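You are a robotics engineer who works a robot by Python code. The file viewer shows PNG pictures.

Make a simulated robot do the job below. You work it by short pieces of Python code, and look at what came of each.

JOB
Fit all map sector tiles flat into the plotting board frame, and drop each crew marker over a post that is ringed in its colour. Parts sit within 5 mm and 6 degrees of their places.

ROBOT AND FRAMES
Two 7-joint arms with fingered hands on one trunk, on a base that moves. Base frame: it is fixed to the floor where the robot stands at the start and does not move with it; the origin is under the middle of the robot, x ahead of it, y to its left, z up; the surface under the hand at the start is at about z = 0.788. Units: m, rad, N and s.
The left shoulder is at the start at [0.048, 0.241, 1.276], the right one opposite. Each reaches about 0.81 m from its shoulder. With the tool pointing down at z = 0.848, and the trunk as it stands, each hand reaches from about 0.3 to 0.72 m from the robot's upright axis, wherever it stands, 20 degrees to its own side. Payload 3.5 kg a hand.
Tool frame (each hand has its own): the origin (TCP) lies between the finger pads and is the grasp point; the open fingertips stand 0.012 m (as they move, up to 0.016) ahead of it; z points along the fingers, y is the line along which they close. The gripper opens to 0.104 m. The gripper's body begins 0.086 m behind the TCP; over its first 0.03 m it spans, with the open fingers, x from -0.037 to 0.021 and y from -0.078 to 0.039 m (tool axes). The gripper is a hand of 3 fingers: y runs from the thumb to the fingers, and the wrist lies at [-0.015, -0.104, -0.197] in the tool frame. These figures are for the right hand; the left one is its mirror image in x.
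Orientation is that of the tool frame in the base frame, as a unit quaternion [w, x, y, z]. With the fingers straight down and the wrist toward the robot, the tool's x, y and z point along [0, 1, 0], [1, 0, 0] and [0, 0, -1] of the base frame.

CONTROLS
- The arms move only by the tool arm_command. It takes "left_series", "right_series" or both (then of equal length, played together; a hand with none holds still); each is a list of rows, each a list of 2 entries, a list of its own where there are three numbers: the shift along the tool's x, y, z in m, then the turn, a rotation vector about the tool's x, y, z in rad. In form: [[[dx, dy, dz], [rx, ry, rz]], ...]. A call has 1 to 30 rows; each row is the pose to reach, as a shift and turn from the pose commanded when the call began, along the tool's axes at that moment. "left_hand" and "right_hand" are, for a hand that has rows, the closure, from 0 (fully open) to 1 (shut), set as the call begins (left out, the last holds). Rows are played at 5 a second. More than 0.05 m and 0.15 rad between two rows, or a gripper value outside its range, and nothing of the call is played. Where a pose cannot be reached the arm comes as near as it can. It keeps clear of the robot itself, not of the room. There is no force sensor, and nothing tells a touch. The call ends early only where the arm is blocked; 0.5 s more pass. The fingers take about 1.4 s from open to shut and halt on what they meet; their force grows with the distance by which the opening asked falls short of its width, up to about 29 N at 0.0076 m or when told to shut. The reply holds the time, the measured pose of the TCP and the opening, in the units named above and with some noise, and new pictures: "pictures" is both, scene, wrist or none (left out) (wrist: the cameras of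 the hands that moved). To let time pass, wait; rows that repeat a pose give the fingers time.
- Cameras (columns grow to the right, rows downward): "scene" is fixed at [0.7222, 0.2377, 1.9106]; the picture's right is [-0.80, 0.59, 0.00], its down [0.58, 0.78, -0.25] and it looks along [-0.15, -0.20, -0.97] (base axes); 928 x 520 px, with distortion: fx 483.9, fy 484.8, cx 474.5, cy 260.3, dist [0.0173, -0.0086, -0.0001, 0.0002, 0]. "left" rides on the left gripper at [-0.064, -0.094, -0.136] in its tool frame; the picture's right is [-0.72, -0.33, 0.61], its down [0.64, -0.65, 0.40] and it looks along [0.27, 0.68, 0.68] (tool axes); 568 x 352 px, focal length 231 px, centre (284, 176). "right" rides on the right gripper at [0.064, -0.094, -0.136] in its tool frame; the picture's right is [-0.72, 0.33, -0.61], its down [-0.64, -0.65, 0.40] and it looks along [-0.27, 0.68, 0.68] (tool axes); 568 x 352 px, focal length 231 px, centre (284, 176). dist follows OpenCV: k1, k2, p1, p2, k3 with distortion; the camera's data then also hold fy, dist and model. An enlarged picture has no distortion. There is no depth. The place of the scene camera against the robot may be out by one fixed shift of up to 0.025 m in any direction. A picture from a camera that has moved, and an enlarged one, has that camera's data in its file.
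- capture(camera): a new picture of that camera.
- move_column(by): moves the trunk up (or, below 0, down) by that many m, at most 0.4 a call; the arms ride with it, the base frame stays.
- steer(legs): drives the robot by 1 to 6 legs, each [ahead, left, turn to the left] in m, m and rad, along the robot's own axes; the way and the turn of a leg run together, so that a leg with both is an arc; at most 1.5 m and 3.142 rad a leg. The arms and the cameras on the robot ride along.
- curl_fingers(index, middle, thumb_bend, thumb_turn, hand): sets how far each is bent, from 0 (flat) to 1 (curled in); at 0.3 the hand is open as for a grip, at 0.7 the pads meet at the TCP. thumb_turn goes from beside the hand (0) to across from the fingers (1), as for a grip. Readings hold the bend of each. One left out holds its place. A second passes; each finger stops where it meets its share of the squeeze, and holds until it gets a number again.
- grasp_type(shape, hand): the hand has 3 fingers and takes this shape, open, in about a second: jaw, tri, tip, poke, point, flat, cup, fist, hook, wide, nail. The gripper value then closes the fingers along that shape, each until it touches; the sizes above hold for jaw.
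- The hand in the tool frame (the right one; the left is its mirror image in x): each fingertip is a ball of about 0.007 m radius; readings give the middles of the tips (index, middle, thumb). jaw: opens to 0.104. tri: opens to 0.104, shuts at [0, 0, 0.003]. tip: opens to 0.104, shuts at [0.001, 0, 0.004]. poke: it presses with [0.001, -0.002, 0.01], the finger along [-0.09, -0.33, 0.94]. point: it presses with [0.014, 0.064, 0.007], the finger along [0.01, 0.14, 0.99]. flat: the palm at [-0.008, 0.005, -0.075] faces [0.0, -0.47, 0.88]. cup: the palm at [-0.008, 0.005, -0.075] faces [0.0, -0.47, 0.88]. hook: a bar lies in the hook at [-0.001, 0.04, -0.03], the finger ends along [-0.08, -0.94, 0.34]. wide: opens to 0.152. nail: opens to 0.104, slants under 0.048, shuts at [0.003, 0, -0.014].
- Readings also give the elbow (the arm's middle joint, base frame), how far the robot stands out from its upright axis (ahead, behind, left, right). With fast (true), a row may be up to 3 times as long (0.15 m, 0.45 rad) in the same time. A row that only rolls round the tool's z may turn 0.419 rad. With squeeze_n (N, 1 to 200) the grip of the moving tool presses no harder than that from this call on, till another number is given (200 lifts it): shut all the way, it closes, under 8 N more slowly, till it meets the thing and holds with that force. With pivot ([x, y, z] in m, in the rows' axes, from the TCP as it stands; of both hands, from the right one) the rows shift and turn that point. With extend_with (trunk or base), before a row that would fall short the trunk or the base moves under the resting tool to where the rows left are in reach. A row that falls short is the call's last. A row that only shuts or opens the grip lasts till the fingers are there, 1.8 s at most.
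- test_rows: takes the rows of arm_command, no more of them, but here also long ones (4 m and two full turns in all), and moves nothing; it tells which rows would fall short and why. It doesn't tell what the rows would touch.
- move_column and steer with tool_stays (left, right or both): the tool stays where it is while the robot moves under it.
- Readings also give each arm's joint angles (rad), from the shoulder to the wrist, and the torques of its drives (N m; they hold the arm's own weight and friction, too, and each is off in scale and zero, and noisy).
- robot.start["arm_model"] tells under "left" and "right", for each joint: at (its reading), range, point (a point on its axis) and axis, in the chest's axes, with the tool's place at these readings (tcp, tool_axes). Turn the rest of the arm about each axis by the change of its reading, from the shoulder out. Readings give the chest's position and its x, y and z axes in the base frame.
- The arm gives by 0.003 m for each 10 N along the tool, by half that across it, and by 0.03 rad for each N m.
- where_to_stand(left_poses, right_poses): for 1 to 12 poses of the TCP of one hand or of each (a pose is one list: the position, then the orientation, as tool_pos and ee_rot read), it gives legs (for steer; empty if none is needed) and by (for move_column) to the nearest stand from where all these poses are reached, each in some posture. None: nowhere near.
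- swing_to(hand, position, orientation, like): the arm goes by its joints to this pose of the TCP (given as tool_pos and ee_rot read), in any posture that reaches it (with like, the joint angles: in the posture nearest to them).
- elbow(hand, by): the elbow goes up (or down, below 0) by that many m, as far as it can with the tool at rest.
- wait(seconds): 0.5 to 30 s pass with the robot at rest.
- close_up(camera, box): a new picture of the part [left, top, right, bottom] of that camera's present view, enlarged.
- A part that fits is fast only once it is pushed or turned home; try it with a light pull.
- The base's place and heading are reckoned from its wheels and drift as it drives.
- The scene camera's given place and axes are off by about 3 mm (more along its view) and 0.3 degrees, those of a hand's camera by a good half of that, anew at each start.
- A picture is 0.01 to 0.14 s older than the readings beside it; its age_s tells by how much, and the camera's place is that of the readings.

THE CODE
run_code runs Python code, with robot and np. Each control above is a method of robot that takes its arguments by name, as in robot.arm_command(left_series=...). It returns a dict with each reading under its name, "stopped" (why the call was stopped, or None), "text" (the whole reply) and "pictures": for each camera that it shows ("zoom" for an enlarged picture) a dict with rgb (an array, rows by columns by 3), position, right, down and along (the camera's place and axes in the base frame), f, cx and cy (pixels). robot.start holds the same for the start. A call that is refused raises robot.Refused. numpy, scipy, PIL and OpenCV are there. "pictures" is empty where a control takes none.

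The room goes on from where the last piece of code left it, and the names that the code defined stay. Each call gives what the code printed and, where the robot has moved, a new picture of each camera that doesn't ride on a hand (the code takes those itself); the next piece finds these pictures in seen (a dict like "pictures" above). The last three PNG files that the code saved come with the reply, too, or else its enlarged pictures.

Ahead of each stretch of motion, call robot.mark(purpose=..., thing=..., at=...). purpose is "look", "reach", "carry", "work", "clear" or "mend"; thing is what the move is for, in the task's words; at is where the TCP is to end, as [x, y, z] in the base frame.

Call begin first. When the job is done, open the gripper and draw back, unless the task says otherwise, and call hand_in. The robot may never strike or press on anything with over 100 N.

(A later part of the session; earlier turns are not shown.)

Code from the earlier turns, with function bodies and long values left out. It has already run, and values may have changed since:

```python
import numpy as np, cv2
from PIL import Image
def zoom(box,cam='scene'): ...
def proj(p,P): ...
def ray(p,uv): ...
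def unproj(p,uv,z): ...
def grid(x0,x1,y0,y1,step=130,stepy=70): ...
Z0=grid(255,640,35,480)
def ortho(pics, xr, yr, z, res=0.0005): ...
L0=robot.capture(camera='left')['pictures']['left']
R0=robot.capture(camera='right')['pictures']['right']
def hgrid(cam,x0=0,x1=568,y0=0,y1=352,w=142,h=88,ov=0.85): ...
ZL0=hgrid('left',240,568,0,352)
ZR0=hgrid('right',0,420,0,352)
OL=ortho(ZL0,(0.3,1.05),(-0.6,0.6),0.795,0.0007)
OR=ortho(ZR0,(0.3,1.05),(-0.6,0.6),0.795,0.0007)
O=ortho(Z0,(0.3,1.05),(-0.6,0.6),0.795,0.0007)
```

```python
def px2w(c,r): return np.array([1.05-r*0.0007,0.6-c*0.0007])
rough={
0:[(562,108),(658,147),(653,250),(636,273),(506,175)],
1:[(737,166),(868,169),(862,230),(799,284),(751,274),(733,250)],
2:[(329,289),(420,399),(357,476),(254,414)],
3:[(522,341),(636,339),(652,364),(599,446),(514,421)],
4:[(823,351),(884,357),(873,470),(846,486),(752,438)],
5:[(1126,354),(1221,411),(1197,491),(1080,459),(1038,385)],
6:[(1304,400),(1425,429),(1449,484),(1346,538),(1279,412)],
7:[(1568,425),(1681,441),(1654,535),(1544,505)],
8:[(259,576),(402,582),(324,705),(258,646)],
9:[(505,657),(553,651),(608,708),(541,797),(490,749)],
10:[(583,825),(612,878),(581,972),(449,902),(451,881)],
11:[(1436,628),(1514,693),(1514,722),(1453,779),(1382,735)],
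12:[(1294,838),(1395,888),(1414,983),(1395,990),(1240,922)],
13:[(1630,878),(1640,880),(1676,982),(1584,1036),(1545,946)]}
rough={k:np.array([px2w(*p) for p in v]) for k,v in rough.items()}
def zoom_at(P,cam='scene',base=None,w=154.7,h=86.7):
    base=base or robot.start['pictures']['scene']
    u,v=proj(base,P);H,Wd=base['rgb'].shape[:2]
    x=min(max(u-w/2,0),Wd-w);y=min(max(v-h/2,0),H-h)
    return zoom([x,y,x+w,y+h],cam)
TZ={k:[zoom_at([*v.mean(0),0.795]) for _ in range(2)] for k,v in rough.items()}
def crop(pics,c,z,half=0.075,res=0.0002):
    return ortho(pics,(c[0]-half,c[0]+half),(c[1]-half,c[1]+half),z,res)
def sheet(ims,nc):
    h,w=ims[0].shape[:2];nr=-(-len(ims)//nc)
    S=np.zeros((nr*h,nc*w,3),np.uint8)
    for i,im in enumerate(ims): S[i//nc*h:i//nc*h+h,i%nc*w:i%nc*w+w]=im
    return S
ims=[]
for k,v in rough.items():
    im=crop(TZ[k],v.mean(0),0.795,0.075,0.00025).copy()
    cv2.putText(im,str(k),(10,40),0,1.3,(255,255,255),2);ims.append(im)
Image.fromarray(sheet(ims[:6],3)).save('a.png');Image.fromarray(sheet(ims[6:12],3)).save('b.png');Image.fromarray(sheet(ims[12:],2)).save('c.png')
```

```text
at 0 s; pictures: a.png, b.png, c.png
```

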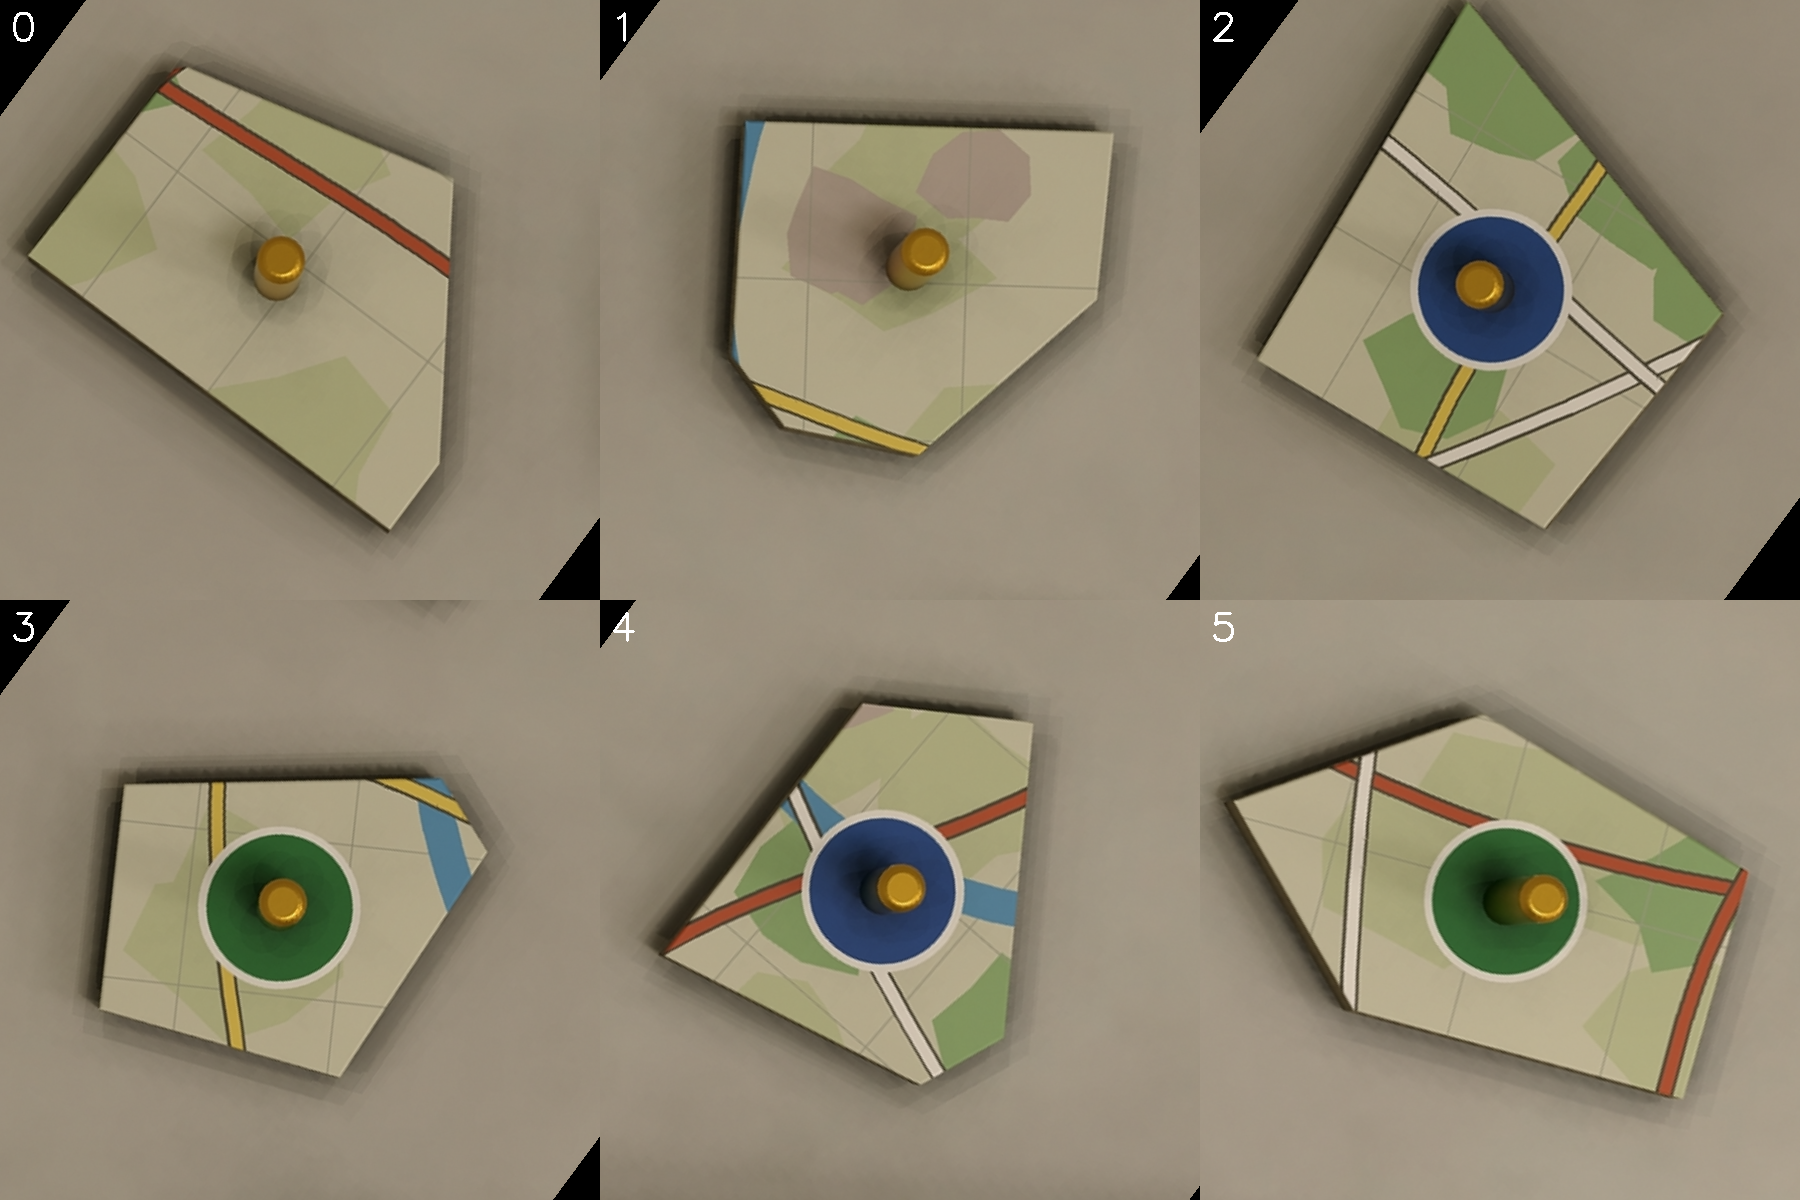

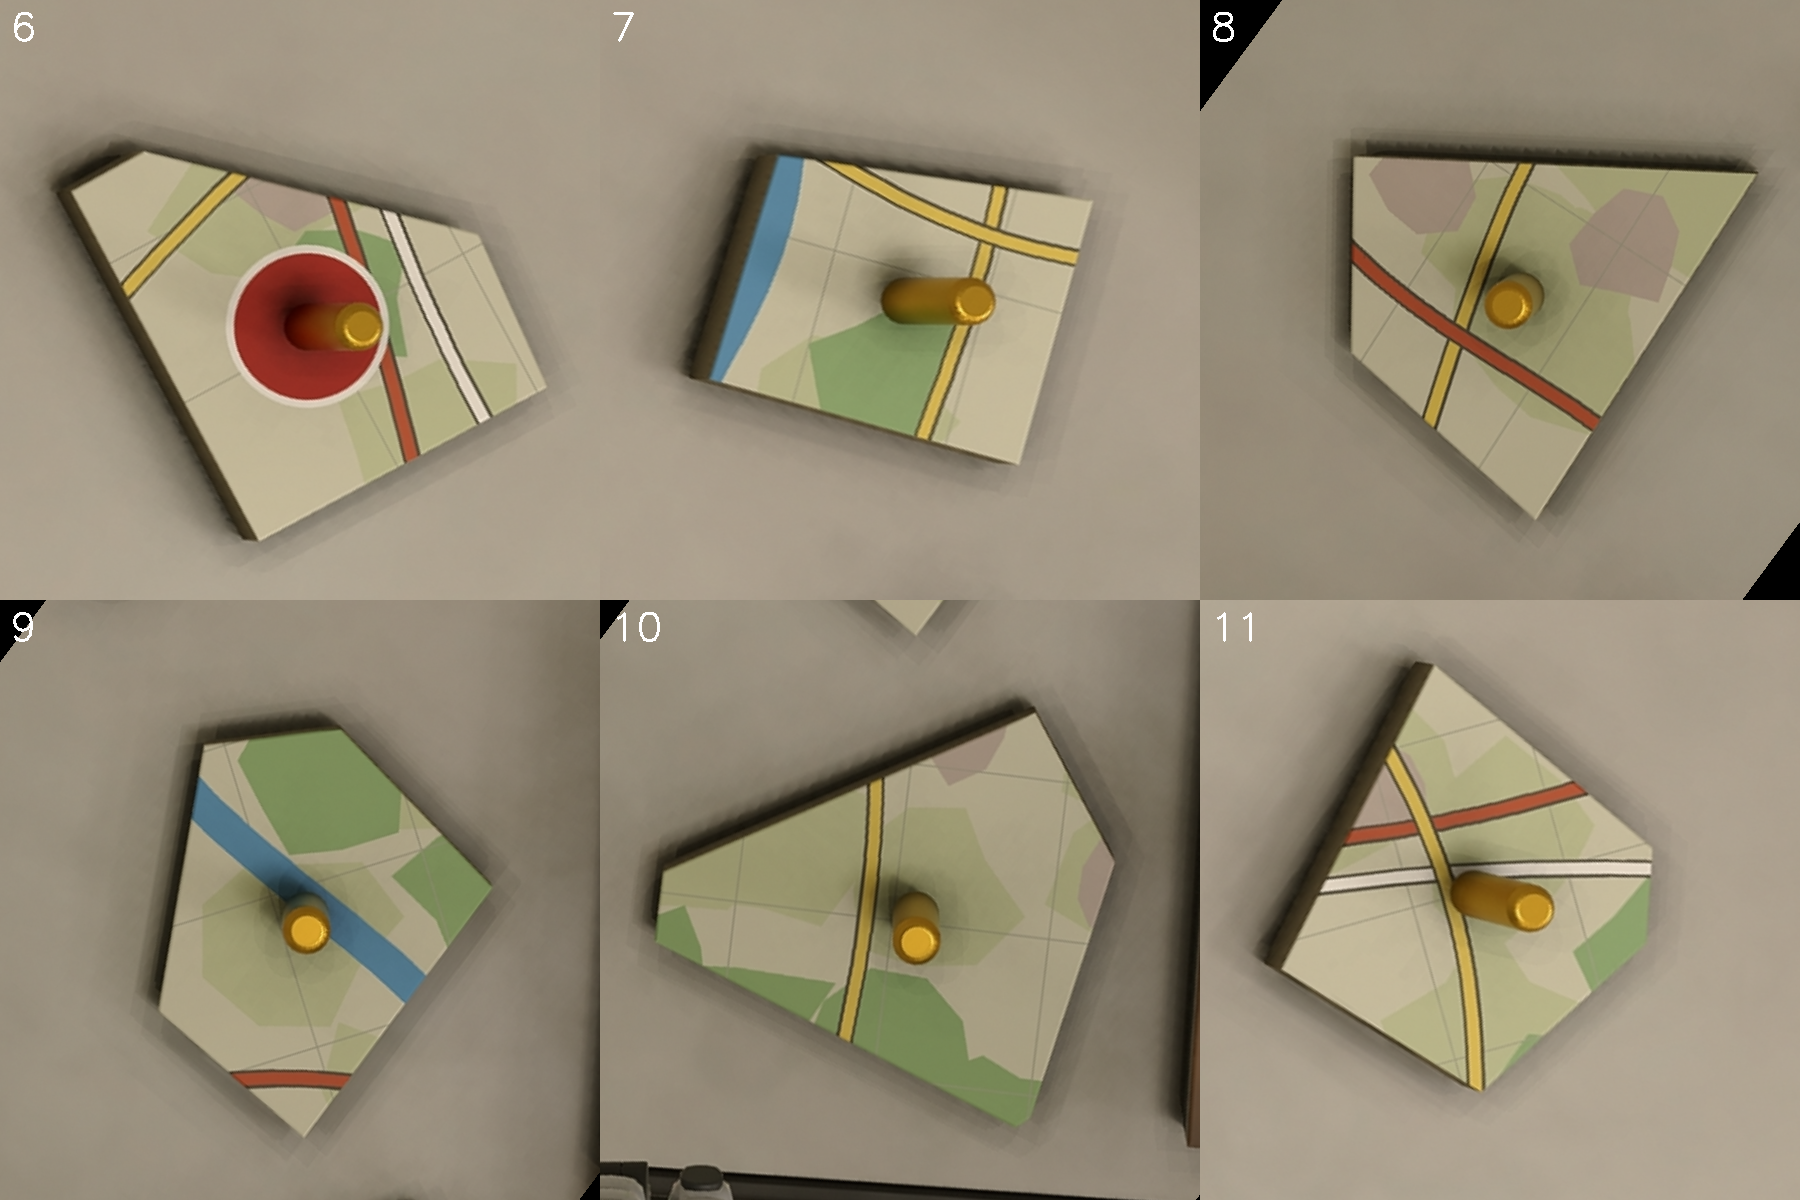

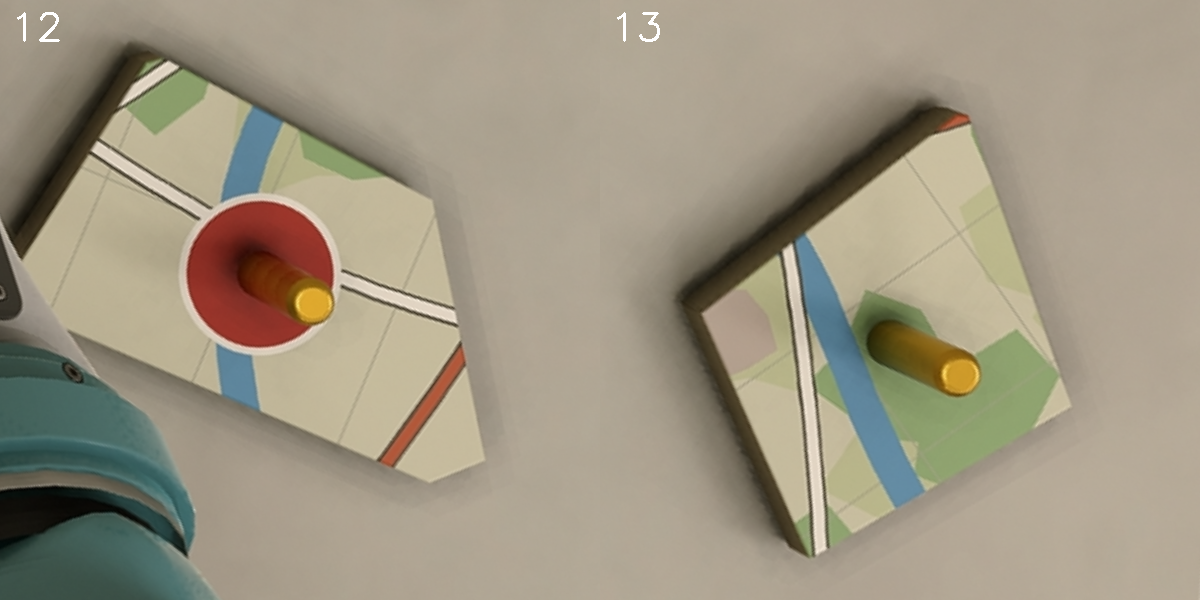

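```python
from scipy.ndimage import map_coordinates, gaussian_filter
man={0:[(185,67),(454,180),(440,463),(389,529),(29,256)],
1:[(746,122),(1114,133),(1097,299),(920,455),(784,427),(734,359)],
2:[(1468,2),(1722,315),(1546,528),(1259,356)],
3:[(125,785),(441,779),(487,852),(340,1077),(100,1008)],
4:[(864,704),(1033,723),(1004,1038),(921,1084),(665,953)],
5:[(1483,716),(1747,871),(1682,1098),(1353,1010),(1233,802)],
6:[(145,152),(481,236),(546,387),(258,540),(71,191)],
7:[(778,156),(1093,202),(1018,463),(711,379)],
8:[(1354,157),(1755,174),(1536,519),(1352,353)],
9:[(204,745),(340,730),(492,885),(305,1137),(160,1011)],
10:[(1035,712),(1115,861),(1029,1120),(1018,1126),(656,941),(663,871)],
11:[(1434,665),(1652,847),(1648,941),(1482,1090),(1281,968)],
12:[(150,54),(433,200),(485,460),(430,482),(2,303)],
13:[(955,114),(968,119),(1071,407),(815,556),(702,313)]}
poly0={}
for k,v in man.items():
    c=rough[k].mean(0)
    poly0[k]=np.array([[c[0]+0.075-(r%600)*0.00025,c[1]+0.075-(cc%600)*0.00025] for cc,r in v])
def area(P): return 0.5*np.sum(P[:,0]*np.roll(P[:,1],-1)-P[:,1]*np.roll(P[:,0],-1))
def centroid(P):
    Q=np.roll(P,-1,0);cr=P[:,0]*Q[:,1]-P[:,1]*Q[:,0]
    return ((P+Q)*cr[:,None]).sum(0)/(3*cr.sum())
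for k in poly0:
    if area(poly0[k])<0: poly0[k]=poly0[k][::-1].copy()
def sample(pics,P):
    out=np.zeros(P.shape[:-1]+(3,));W=np.zeros(P.shape[:-1])
    for p in pics:
        uv=proj(p,P);h,w=p['rgb'].shape[:2]
        wt=np.clip(np.minimum(np.minimum(uv[...,0],w-1-uv[...,0]),np.minimum(uv[...,1],h-1-uv[...,1])),0,30)
        if wt.max()<=0: continue
        sh=uv.shape[:-1];u=uv.reshape(-1,2)
        im=np.stack([map_coordinates(p['rgb'][...,i].astype(float),[u[:,1],u[:,0]],order=1,mode='nearest') for i in range(3)],-1).reshape(sh+(3,))
        out+=im*wt[...,None];W+=wt
    return out/np.maximum(W,1e-9)[...,None]
def fit_edge(pics,a,b,z,rng=0.0012,sign=-1,t0=0.08,t1=0.92):
    # CCW polygon: outward normal to the right of a->b ; brightness falls outward (sign=-1)
    L=np.linalg.norm(b-a);d=(b-a)/L;n=np.array([d[1],-d[0]])
    ts=np.linspace(t0,t1,max(8,int(L/0.0008)));ss=np.arange(-rng,rng+1e-9,0.00005)
    P=a+ts[:,None,None]*L*d+ss[None,:,None]*n
    I=sample(pics,np.concatenate([P,np.full(P.shape[:2]+(1,),z)],-1)).sum(-1)
    I=gaussian_filter(I,(0.7,2));G=sign*np.gradient(I,axis=1)
    j=G.argmax(1);s=ss[j];w=G.max(1)
    ok=(j>1)&(j<len(ss)-2)
    if ok.sum()<4: return a,b,9
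    wt=ok*1.0
    for _ in range(8):
        A=np.c_[np.ones_like(ts),ts];co=np.linalg.lstsq(A*wt[:,None],s*wt,rcond=None)[0];r=s-A@co
        wt=ok/(1+(r/0.0001)**2)
    return a+n*co[0],b+n*(co[0]+co[1]),np.median(abs(r))
def isect(a,b,c,d):
    t=np.linalg.solve(np.c_[b-a,c-d],c-a)[0];return a+t*(b-a)
def refine(pics,P,z,rng=0.0012,lim={}):
    n=len(P);E=[]
    for i in range(n):
        a,b=P[i],P[(i+1)%n]
        E.append(fit_edge(pics,a,b,z,rng,**lim.get(i,{})) if np.linalg.norm(b-a)>0.006 else (a,b,0))
    return np.array([isect(*E[i-1][:2],*E[i][:2]) for i in range(n)]),[e[2] for e in E]
poly={}
for k in poly0:
    lim={0:dict(t0=0.2,t1=0.92),4:dict(t0=0.08,t1=0.75)} if k==12 else {}
    poly[k],res=refine(TZ[k],poly0[k],0.795,lim=lim)
    P=poly[k];E=np.roll(P,-1,0)-P;L=np.linalg.norm(E,axis=1);an=np.degrees(np.arctan2(E[:,1],E[:,0]))
    print(k,'A %.0f'%(area(P)*1e6),'cen',centroid(P).round(4),'L',(L*1e3).round(1),'dir',an.round(1),'int',((180-(an-np.roll(an,1)))%360).round(1),'mv',(np.linalg.norm(P-poly0[k],axis=1)*1e3).round(1))
print(sum(area(p) for p in poly.values()))
```

```text
0 A 7108 cen [0.9222 0.1838] L [114.   20.7  71.3  73.7  61.2] dir [-127.2  -36.6   -2.8   67.3  140.8] int [ 88.   89.4 146.2 110.  106.5] mv [0.8 0.3 0.2 0.5 1.1]
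1 A 6290 cen [0.898  0.0437] L [22.2 34.5 58.9 42.  91.9 58.6] dir [-143.7 -101.7  -48.9   -5.7   88.2  176.5] int [140.2 138.  127.2 136.8  86.1  91.8] mv [1.3 0.3 0.4 0.1 0.4 0.4]
2 A 7784 cen [0.7765 0.3642] L [ 83.4  69.8 100.8 104. ] dir [-120.4  -39.6   39.2  149.5] int [ 90.   99.2 101.2  69.6] mv [1.1 0.6 0.4 0.4]
3 A 5351 cen [0.7806 0.196 ] L [62.5 67.5 22.  78.7 56.5] dir [-105.9  -33.2   33.4   91.1  173.7] int [ 99.5 107.3 113.4 122.3  97.5] mv [0.3 0.1 0.2 0.6 0.4]
4 A 5615 cen [0.758  0.0195] L [72.3 23.9 79.2 42.9 80.3] dir [-116.8  -60.4   -5.4   83.7  141.4] int [ 78.2 123.6 125.   90.9 122.3] mv [0.8 0.3 0.3 0.3 0.4]
5 A 7558 cen [ 0.7556 -0.194 ] L [60.3 85.2 58.7 77.3 66.1] dir [-150.1 -105.1  -16.1   59.   109.3] int [ 79.4 135.   91.  104.9 129.7] mv [0.3 0.1 0.2 0.4 0.7]
6 A 6529 cen [ 0.7265 -0.3542] L [99.4 81.8 42.1 85.9 20.9] dir [-151.8  -61.8   24.3   76.1  118.6] int [ 90.4  90.   93.9 128.2 137.5] mv [0.2 0.3 0.2 1.2 0.4]
7 A 5055 cen [ 0.7163 -0.5293] L [80.1 68.8 79.3 58.7] dir [-105.5  -15.7   81.8  162.9] int [88.4 90.2 82.5 98.9] mv [0.3 0.4 0.6 0.5]
8 A 5631 cen [0.6121 0.3773] L [ 62.4 102.7 100.9  49. ] dir [-132.2  -32.6   87.5  179.2] int [131.4  80.4  59.9  88.3] mv [0.5 0.2 0.4 0.4]
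9 A 5239 cen [0.5478 0.2211] L [48.3 78.3 55.  34.3 67.3] dir [-131.1  -37.    43.9   96.9  170.2] int [121.3  86.   99.1 127.  106.6] mv [0.6 0.4 0.5 0.4 0.2]
10 A 6758 cen [0.4224 0.2215] L [ 17.4 101.9   3.4  68.   42.4 101.2] dir [ 173.4 -117.2  -61.4  -18.4   28.   113.1] int [119.6 110.6 124.2 137.  133.6  95. ] mv [0.2 0.4 0.4 0.1 0.3 0.1]
11 A 5596 cen [ 0.5537 -0.415 ] L [58.6 55.2 24.  71.3 85.3] dir [-121.5  -48.    -4.4   49.9  153.3] int [ 94.8 106.5 136.4 125.7  76.6] mv [0.3 0.5 1.  0.2 0.2]
12 A 7200 cen [ 0.4097 -0.3333] L [117.3  15.1  66.3  79.2  73. ] dir [-113.   -68.3   11.5   62.1  147.9] int [ 80.8 135.4 100.2 129.4  94.2] mv [1.6 0.3 0.1 0.3 0.8]
13 A 5651 cen [ 0.3783 -0.5278] L [67.  75.4 76.   3.4 80.9] dir [-155.9  -59.8   19.6   69.   127.9] int [103.8  83.9 100.6 130.6 121.1] mv [0.4 1.3 0.3 0.2 0.3]
0.08736503984504823
at 0 s; pictures: none, as the robot has not moved
```

```python
Fr=np.array([px2w(*p) for p in [(690,566),(666,935),(1181,968),(1197,682),(1124,598),(1204,602)]])
FZ=[zoom_at([*p,0.795]) for p in Fr]
ims=[crop(Z0+FZ,p,0.795,0.04,0.00015) for p in Fr]
Image.fromarray(sheet(ims,3)).save('a.png')
ims=[crop(ZL0,Fr[0],0.795,0.04,0.00015),crop(ZL0,Fr[1],0.795,0.04,0.00015),crop(ZR0,Fr[0],0.795,0.04,0.00015),crop(ZR0,Fr[4],0.795,0.04,0.00015)]
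Image.fromarray(sheet(ims,2)).save('b.png')
```

```text
at 0 s; pictures: a.png, b.png
```

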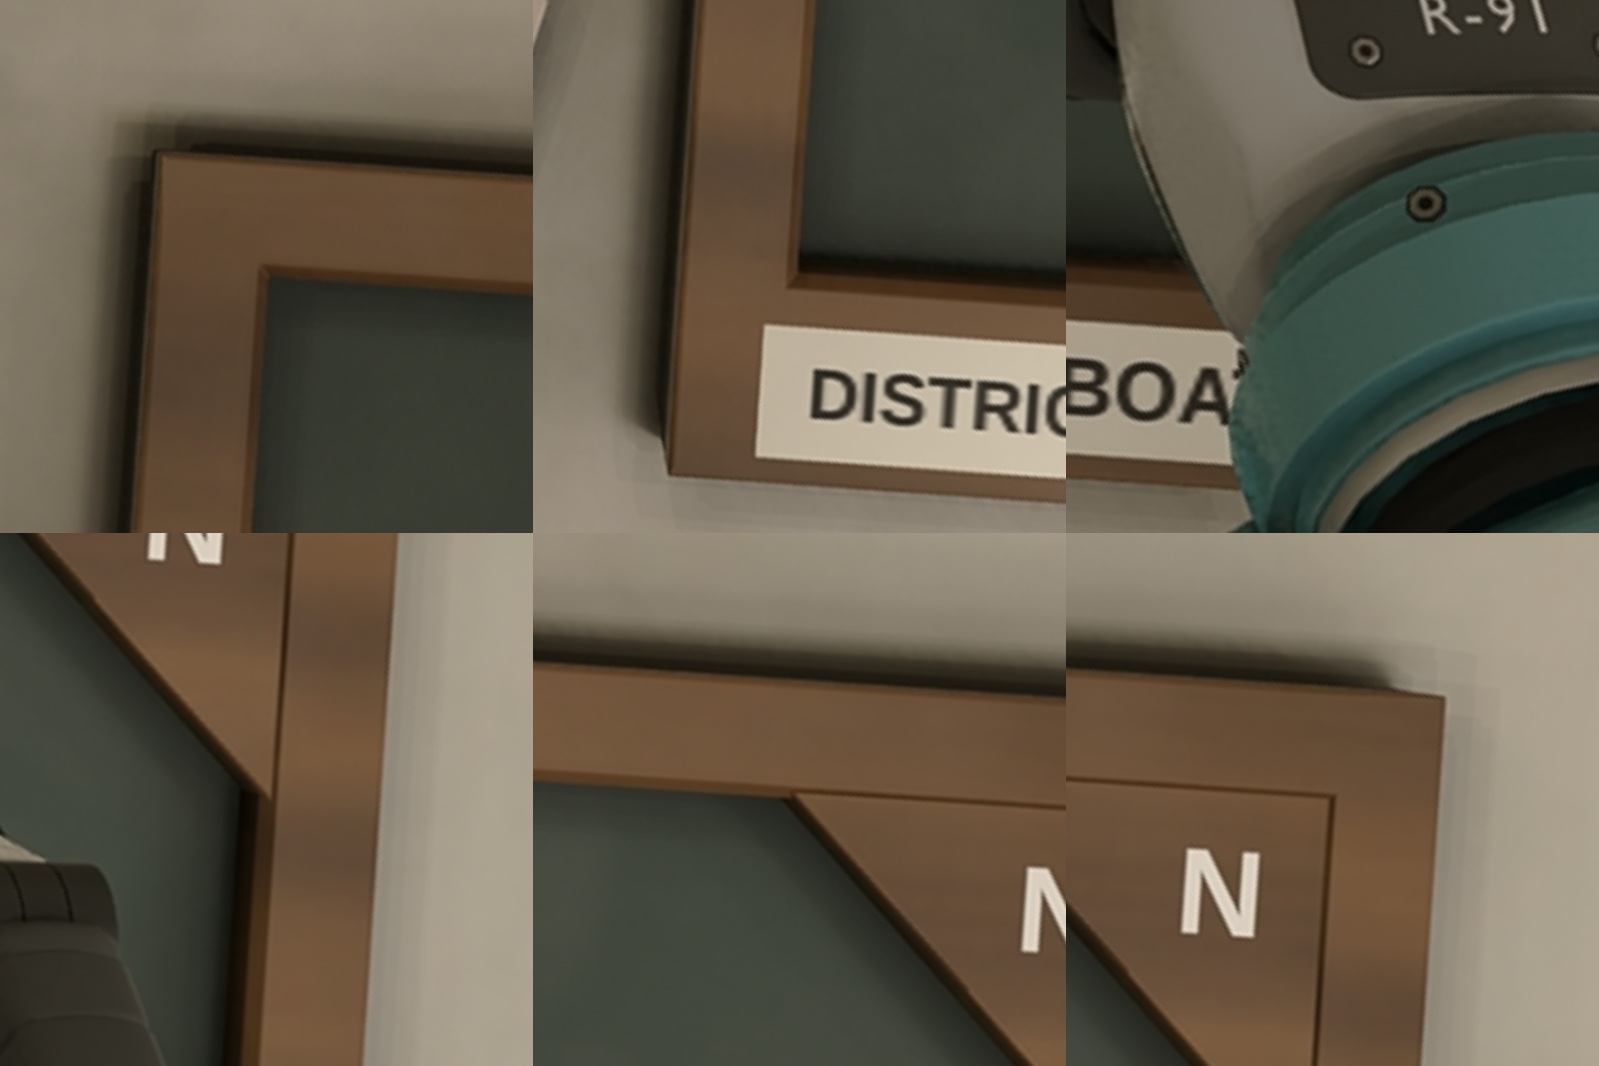

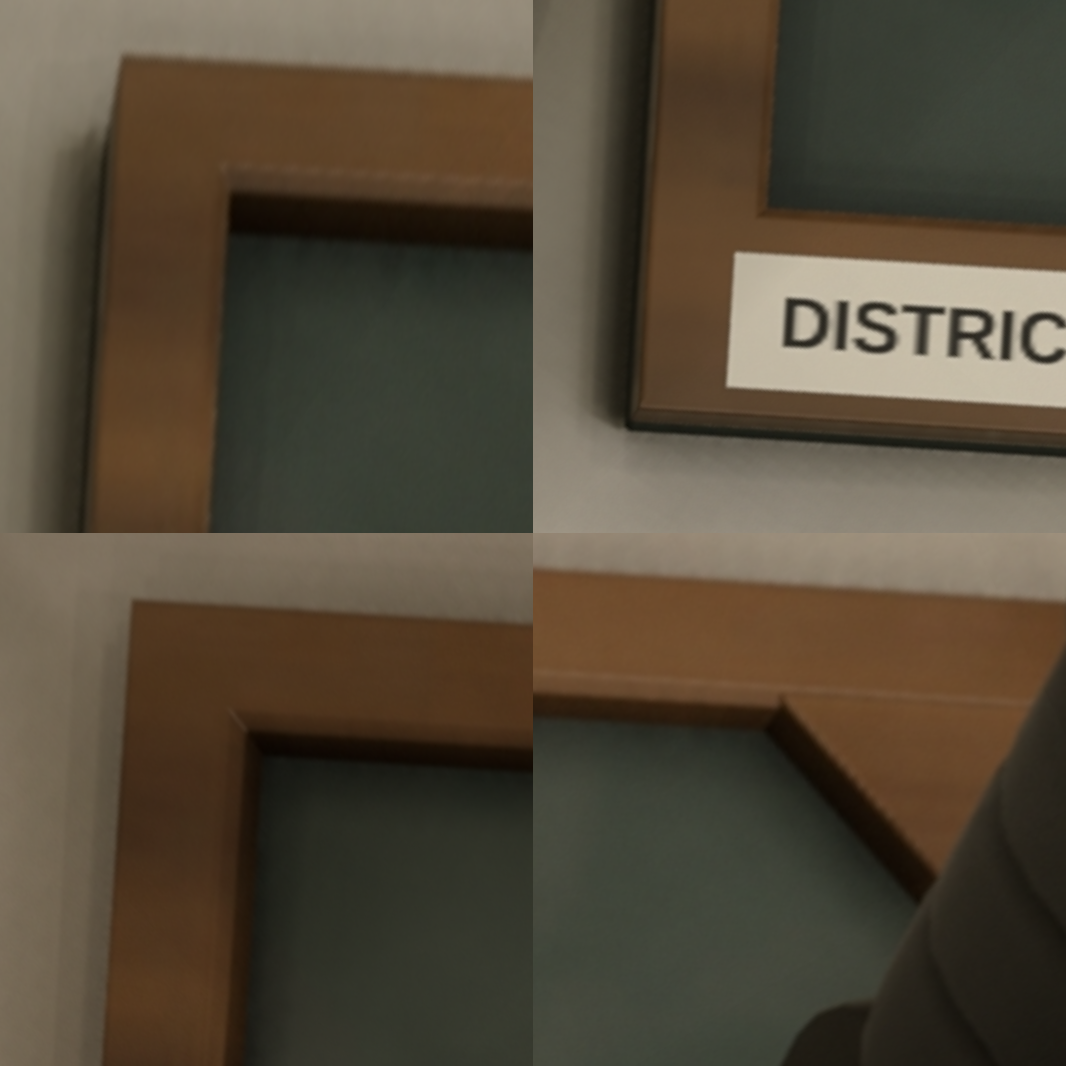

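```python
def edge_prof(k,i,n=60,ins=0.0008):
    P=poly[k];a,b=P[i],P[(i+1)%len(P)];L=np.linalg.norm(b-a);d=(b-a)/L;nn=np.array([-d[1],d[0]])
    t=np.linspace(0.04,0.96,n);Q=a+t[:,None]*(b-a)+nn*ins
    c=sample(TZ[k],np.c_[Q,np.full(n,0.795)])
    return L,c
EP={(k,i):edge_prof(k,i) for k in poly for i in range(len(poly[k]))}
def chroma(c):
    s=c.sum(-1,keepdims=True);return gaussian_filter(np.c_[c/s*10,np.log(s)*0.7],(1.5,0))
res=[]
for e,(L,c) in EP.items():
    cand=[]
    for f,(M,d) in EP.items():
        if f[0]==e[0] or abs(L-M)>0.004: continue
        cand.append((round(float(np.abs(chroma(c)-chroma(d)[::-1]).mean()),3),f,round((M-L)*1e3,1)))
    cand.sort();print(e,'L %.1f'%(L*1e3),'var %.3f'%chroma(c).std(0).mean(),cand[:3])
```

```text
ar 0.211 [(0.094, (11, 3), np.float64(0.0)), (0.11, (4, 0), np.float64(1.0)), (0.125, (2, 1), np.float64(-1.6))]
(0, 3) L 73.7 var 0.052 [(0.036, (4, 0), np.float64(-1.4)), (0.087, (13, 2), np.float64(2.4)), (0.091, (5, 3), np.float64(3.7))]
(0, 4) L 61.2 var 0.212 [(0.14, (1, 2), np.float64(-2.3)), (0.177, (8, 0), np.float64(1.2)), (0.178, (5, 2), np.float64(-2.5))]
(1, 0) L 22.2 var 0.323 [(0.266, (0, 1), np.float64(-1.5)), (0.283, (6, 4), np.float64(-1.3)), (0.32, (11, 2), np.float64(1.8))]
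(1, 1) L 34.5 var 0.318 [(0.294, (9, 3), np.float64(-0.2))]
(1, 2) L 58.9 var 0.069 [(0.052, (11, 0), np.float64(-0.3)), (0.057, (3, 4), np.float64(-2.4)), (0.068, (5, 0), np.float64(1.3))]
(1, 3) L 42.0 var 0.004 [(0.032, (6, 2), np.float64(0.1)), (0.045, (10, 4), np.float64(0.3)), (0.054, (4, 3), np.float64(0.8))]
(1, 4) L 91.9 var 0.086 []
(1, 5) L 58.6 var 0.313 [(0.273, (3, 4), np.float64(-2.1)), (0.279, (5, 0), np.float64(1.7)), (0.32, (3, 0), np.float64(3.9))]
(2, 0) L 83.4 var 0.114 [(0.153, (6, 1), np.float64(-1.6)), (0.156, (7, 0), np.float64(-3.3)), (0.158, (6, 3), np.float64(2.5))]
(2, 1) L 69.8 var 0.101 [(0.057, (10, 3), np.float64(-1.7)), (0.088, (4, 0), np.float64(2.5)), (0.088, (12, 4), np.float64(3.3))]
(2, 2) L 100.8 var 0.068 [(0.036, (10, 1), np.float64(1.1)), (0.281, (10, 5), np.float64(0.4)), (0.282, (8, 2), np.float64(0.1))]
(2, 3) L 104.0 var 0.120 [(0.115, (8, 1), np.float64(-1.3)), (0.119, (10, 5), np.float64(-2.7)), (0.138, (8, 2), np.float64(-3.0))]
(3, 0) L 62.5 var 0.134 [(0.029, (8, 0), np.float64(-0.1)), (0.082, (5, 0), np.float64(-2.2)), (0.092, (1, 2), np.float64(-3.6))]
(3, 1) L 67.5 var 0.240 [(0.052, (9, 4), np.float64(-0.1)), (0.169, (10, 3), np.float64(0.5)), (0.177, (7, 1), np.float64(1.3))]
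(3, 2) L 22.0 var 0.443 [(0.348, (0, 1), np.float64(-1.3)), (0.362, (1, 0), np.float64(0.2)), (0.366, (6, 4), np.float64(-1.1))]
(3, 3) L 78.7 var 0.235 [(0.147, (7, 2), np.float64(0.5)), (0.196, (13, 2), np.float64(-2.7)), (0.223, (5, 3), np.float64(-1.4))]
(3, 4) L 56.5 var 0.007 [(0.039, (5, 0), np.float64(3.7)), (0.057, (1, 2), np.float64(2.4)), (0.083, (11, 0), np.float64(2.1))]
(4, 0) L 72.3 var 0.047 [(0.036, (0, 3), np.float64(1.4)), (0.058, (13, 2), np.float64(3.7)), (0.088, (2, 1), np.float64(-2.5))]
(4, 1) L 23.9 var 0.147 [(0.058, (11, 2), np.float64(0.1)), (0.228, (0, 1), np.float64(-3.2)), (0.236, (6, 4), np.float64(-3.0))]
(4, 2) L 79.2 var 0.318 [(0.06, (9, 1), np.float64(-0.9)), (0.17, (12, 3), np.float64(-0.0)), (0.242, (13, 4), np.float64(1.8))]
(4, 3) L 42.9 var 0.058 [(0.03, (10, 4), np.float64(-0.5)), (0.054, (1, 3), np.float64(-0.8)), (0.078, (6, 2), np.float64(-0.8))]
(4, 4) L 80.3 var 0.335 [(0.153, (13, 4), np.float64(0.6)), (0.22, (2, 0), np.float64(3.0)), (0.238, (3, 3), np.float64(-1.6))]
(5, 0) L 60.3 var 0.036 [(0.039, (3, 4), np.float64(-3.7)), (0.068, (1, 2), np.float64(-1.3)), (0.077, (11, 0), np.float64(-1.7))]
(5, 1) L 85.2 var 0.172 [(0.138, (6, 1), np.float64(-3.5)), (0.168, (2, 0), np.float64(-1.9)), (0.181, (11, 4), np.float64(0.1))]
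(5, 2) L 58.7 var 0.400 [(0.178, (0, 4), np.float64(2.5)), (0.253, (1, 2), np.float64(0.2)), (0.254, (3, 4), np.float64(-2.2))]
(5, 3) L 77.3 var 0.099 [(0.091, (0, 3), np.float64(-3.7)), (0.111, (13, 2), np.float64(-1.3)), (0.161, (7, 0), np.float64(2.8))]
(5, 4) L 66.1 var 0.234 [(0.083, (8, 0), np.float64(-3.7)), (0.105, (12, 2), np.float64(0.2)), (0.146, (3, 0), np.float64(-3.5))]
(6, 0) L 99.4 var 0.087 [(0.132, (8, 1), np.float64(3.3)), (0.136, (10, 5), np.float64(1.9)), (0.149, (8, 2), np.float64(1.6))]
(6, 1) L 81.8 var 0.159 [(0.138, (5, 1), np.float64(3.5)), (0.153, (2, 0), np.float64(1.6)), (0.154, (7, 0), np.float64(-1.7))]
(6, 2) L 42.1 var 0.003 [(0.032, (1, 3), np.float64(-0.1)), (0.068, (10, 4), np.float64(0.2)), (0.078, (4, 3), np.float64(0.8))]
(6, 3) L 85.9 var 0.203 [(0.056, (11, 4), np.float64(-0.6)), (0.158, (2, 0), np.float64(-2.5)), (0.186, (5, 1), np.float64(-0.7))]
(6, 4) L 20.9 var 0.003 [(0.022, (0, 1), np.float64(-0.1)), (0.199, (11, 2), np.float64(3.1)), (0.208, (10, 0), np.float64(-3.4))]
(7, 0) L 80.1 var 0.160 [(0.154, (6, 1), np.float64(1.7)), (0.156, (2, 0), np.float64(3.3)), (0.161, (5, 3), np.float64(-2.8))]
(7, 1) L 68.8 var 0.104 [(0.079, (13, 0), np.float64(-1.8)), (0.107, (4, 0), np.float64(3.5)), (0.109, (11, 3), np.float64(2.5))]
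(7, 2) L 79.3 var 0.250 [(0.147, (3, 3), np.float64(-0.5)), (0.177, (13, 2), np.float64(-3.3)), (0.186, (5, 3), np.float64(-2.0))]
(7, 3) L 58.7 var 0.009 [(0.428, (1, 5), np.float64(-0.1)), (0.653, (3, 4), np.float64(-2.2)), (0.655, (5, 0), np.float64(1.5))]
(8, 0) L 62.4 var 0.143 [(0.029, (3, 0), np.float64(0.1)), (0.083, (5, 4), np.float64(3.7)), (0.086, (5, 0), np.float64(-2.1))]
(8, 1) L 102.7 var 0.155 [(0.115, (2, 3), np.float64(1.3)), (0.132, (6, 0), np.float64(-3.3)), (0.145, (10, 5), np.float64(-1.4))]
(8, 2) L 100.9 var 0.102 [(0.02, (10, 5), np.float64(0.3)), (0.138, (2, 3), np.float64(3.0)), (0.149, (6, 0), np.float64(-1.6))]
(8, 3) L 49.0 var 0.300 [(0.156, (9, 0), np.float64(-0.7))]
(9, 0) L 48.3 var 0.290 [(0.156, (8, 3), np.float64(0.7))]
(9, 1) L 78.3 var 0.329 [(0.06, (4, 2), np.float64(0.9)), (0.189, (5, 3), np.float64(-1.0)), (0.215, (13, 1), np.float64(-2.9))]
(9, 2) L 55.0 var 0.097 [(0.123, (11, 1), np.float64(0.2)), (0.211, (1, 2), np.float64(3.9)), (0.234, (3, 4), np.float64(1.5))]
(9, 3) L 34.3 var 0.130 [(0.294, (1, 1), np.float64(0.2))]
(9, 4) L 67.3 var 0.233 [(0.052, (3, 1), np.float64(0.1)), (0.156, (2, 1), np.float64(2.4)), (0.171, (10, 3), np.float64(0.7))]
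(10, 0) L 17.4 var 0.115 [(0.19, (0, 1), np.float64(3.3)), (0.208, (6, 4), np.float64(3.4)), (0.236, (12, 1), np.float64(-2.4))]
(10, 1) L 101.9 var 0.086 [(0.036, (2, 2), np.float64(-1.1)), (0.251, (2, 3), np.float64(2.1)), (0.277, (8, 2), np.float64(-0.9))]
(10, 2) L 3.4 var 0.032 [(0.857, (13, 3), np.float64(0.0))]
(10, 3) L 68.0 var 0.095 [(0.05, (13, 0), np.float64(-1.1)), (0.057, (2, 1), np.float64(1.7)), (0.115, (7, 1), np.float64(0.8))]
(10, 4) L 42.4 var 0.052 [(0.03, (4, 3), np.float64(0.5)), (0.045, (1, 3), np.float64(-0.3)), (0.068, (6, 2), np.float64(-0.2))]
(10, 5) L 101.2 var 0.104 [(0.02, (8, 2), np.float64(-0.3)), (0.119, (2, 3), np.float64(2.7)), (0.136, (6, 0), np.float64(-1.9))]
(11, 0) L 58.6 var 0.111 [(0.052, (1, 2), np.float64(0.3)), (0.077, (5, 0), np.float64(1.7)), (0.083, (3, 4), np.float64(-2.1))]
(11, 1) L 55.2 var 0.090 [(0.123, (9, 2), np.float64(-0.2)), (0.128, (1, 2), np.float64(3.7)), (0.14, (3, 4), np.float64(1.3))]
(11, 2) L 24.0 var 0.135 [(0.058, (4, 1), np.float64(-0.1)), (0.192, (0, 1), np.float64(-3.3)), (0.199, (6, 4), np.float64(-3.1))]
(11, 3) L 71.3 var 0.192 [(0.094, (0, 2), np.float64(-0.0)), (0.109, (7, 1), np.float64(-2.5)), (0.124, (4, 0), np.float64(1.0))]
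(11, 4) L 85.3 var 0.203 [(0.056, (6, 3), np.float64(0.6)), (0.157, (6, 1), np.float64(-3.6)), (0.166, (2, 0), np.float64(-2.0))]
(12, 0) L 117.3 var 0.214 [(0.19, (0, 0), np.float64(-3.3))]
(12, 1) L 15.1 var 0.003 [(0.236, (10, 0), np.float64(2.4))]
(12, 2) L 66.3 var 0.201 [(0.105, (5, 4), np.float64(-0.2)), (0.107, (3, 0), np.float64(-3.7)), (0.123, (7, 1), np.float64(2.5))]
(12, 3) L 79.2 var 0.228 [(0.086, (13, 1), np.float64(-3.7)), (0.17, (4, 2), np.float64(0.0)), (0.181, (13, 2), np.float64(-3.1))]
(12, 4) L 73.0 var 0.104 [(0.085, (13, 2), np.float64(3.0)), (0.088, (2, 1), np.float64(-3.3)), (0.113, (4, 0), np.float64(-0.8))]
(13, 0) L 67.0 var 0.083 [(0.05, (10, 3), np.float64(1.1)), (0.079, (7, 1), np.float64(1.8)), (0.111, (2, 1), np.float64(2.8))]
(13, 1) L 75.4 var 0.221 [(0.086, (12, 3), np.float64(3.7)), (0.185, (4, 0), np.float64(-3.2)), (0.191, (0, 3), np.float64(-1.8))]
(13, 2) L 76.0 var 0.042 [(0.058, (4, 0), np.float64(-3.7)), (0.085, (12, 4), np.float64(-3.0)), (0.087, (0, 3), np.float64(-2.4))]
(13, 3) L 3.4 var 0.153 [(0.857, (10, 2), np.float64(-0.0))]
(13, 4) L 80.9 var 0.171 [(0.153, (4, 4), np.float64(-0.6)), (0.177, (6, 1), np.float64(0.8)), (0.193, (2, 0), np.float64(2.4))]
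at 0 s; pictures: none, as the robot has not moved
```

```python
def R2(a): c,s=np.cos(a),np.sin(a);return np.array([[c,-s],[s,c]])
cen={k:centroid(poly[k]) for k in poly}
loc={k:poly[k]-cen[k] for k in poly}
def place(k,pose): return loc[k]@R2(pose[2]).T+pose[:2]
def attach(poses,e,f,gap=0.002,align='mid'):
    P=place(e[0],poses[e[0]]);a,b=P[e[1]],P[(e[1]+1)%len(P)]
    Q=loc[f[0]];c,d=Q[f[1]],Q[(f[1]+1)%len(Q)]
    th=np.arctan2(*(a-b)[::-1])-np.arctan2(*(d-c)[::-1]);dd=(b-a)/np.linalg.norm(b-a);n=np.array([dd[1],-dd[0]])
    t=(a+b)/2+n*gap-R2(th)@((c+d)/2)
    poses[f[0]]=np.array([*t,th])
poses={11:np.array([0,0,0.])}
for e,f in [((11,4),(6,3)),((11,3),(0,2)),((11,2),(4,1)),((11,0),(1,2)),((4,2),(9,1)),((4,3),(10,4)),((9,4),(3,1)),((3,0),(8,0)),((10,1),(2,2)),((4,4),(13,4)),((3,3),(7,2)),((13,1),(12,3)),((12,2),(5,4))]:
    attach(poses,e,f)
def render(poses,xr,yr,res=0.0003,outline=None):
    xs=xr[1]-np.arange(int((xr[1]-xr[0])/res))*res;ys=yr[1]-np.arange(int((yr[1]-yr[0])/res))*res
    X,Y=np.meshgrid(xs,ys,indexing='ij');im=np.zeros(X.shape+(3,),np.uint8)+40
    topx=lambda P:np.c_[(yr[1]-P[:,1])/res,(xr[1]-P[:,0])/res]
    for k,p in poses.items():
        m=np.zeros(X.shape,np.uint8);cv2.fillPoly(m,[np.round(topx(place(k,p))*16).astype(np.int32)],1,shift=4);m=m>0
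        Q=(np.c_[X[m],Y[m]]-p[:2])@R2(p[2])+cen[k]
        im[m]=sample(TZ[k][:1],np.c_[Q,np.full(len(Q),0.795)])
    for k,p in poses.items():
        c=topx(p[None,:2])[0];cv2.putText(im,str(k),(int(c[0])-20,int(c[1])-30),0,1,(0,0,0),3)
    if outline is not None: cv2.polylines(im,[np.round(topx(outline)).astype(np.int32)],True,(255,255,0),1)
    return im
Image.fromarray(render(poses,(-0.28,0.28),(-0.28,0.28),0.0005)).save('a.png')
```

```text
at 0 s; pictures: a.png
```

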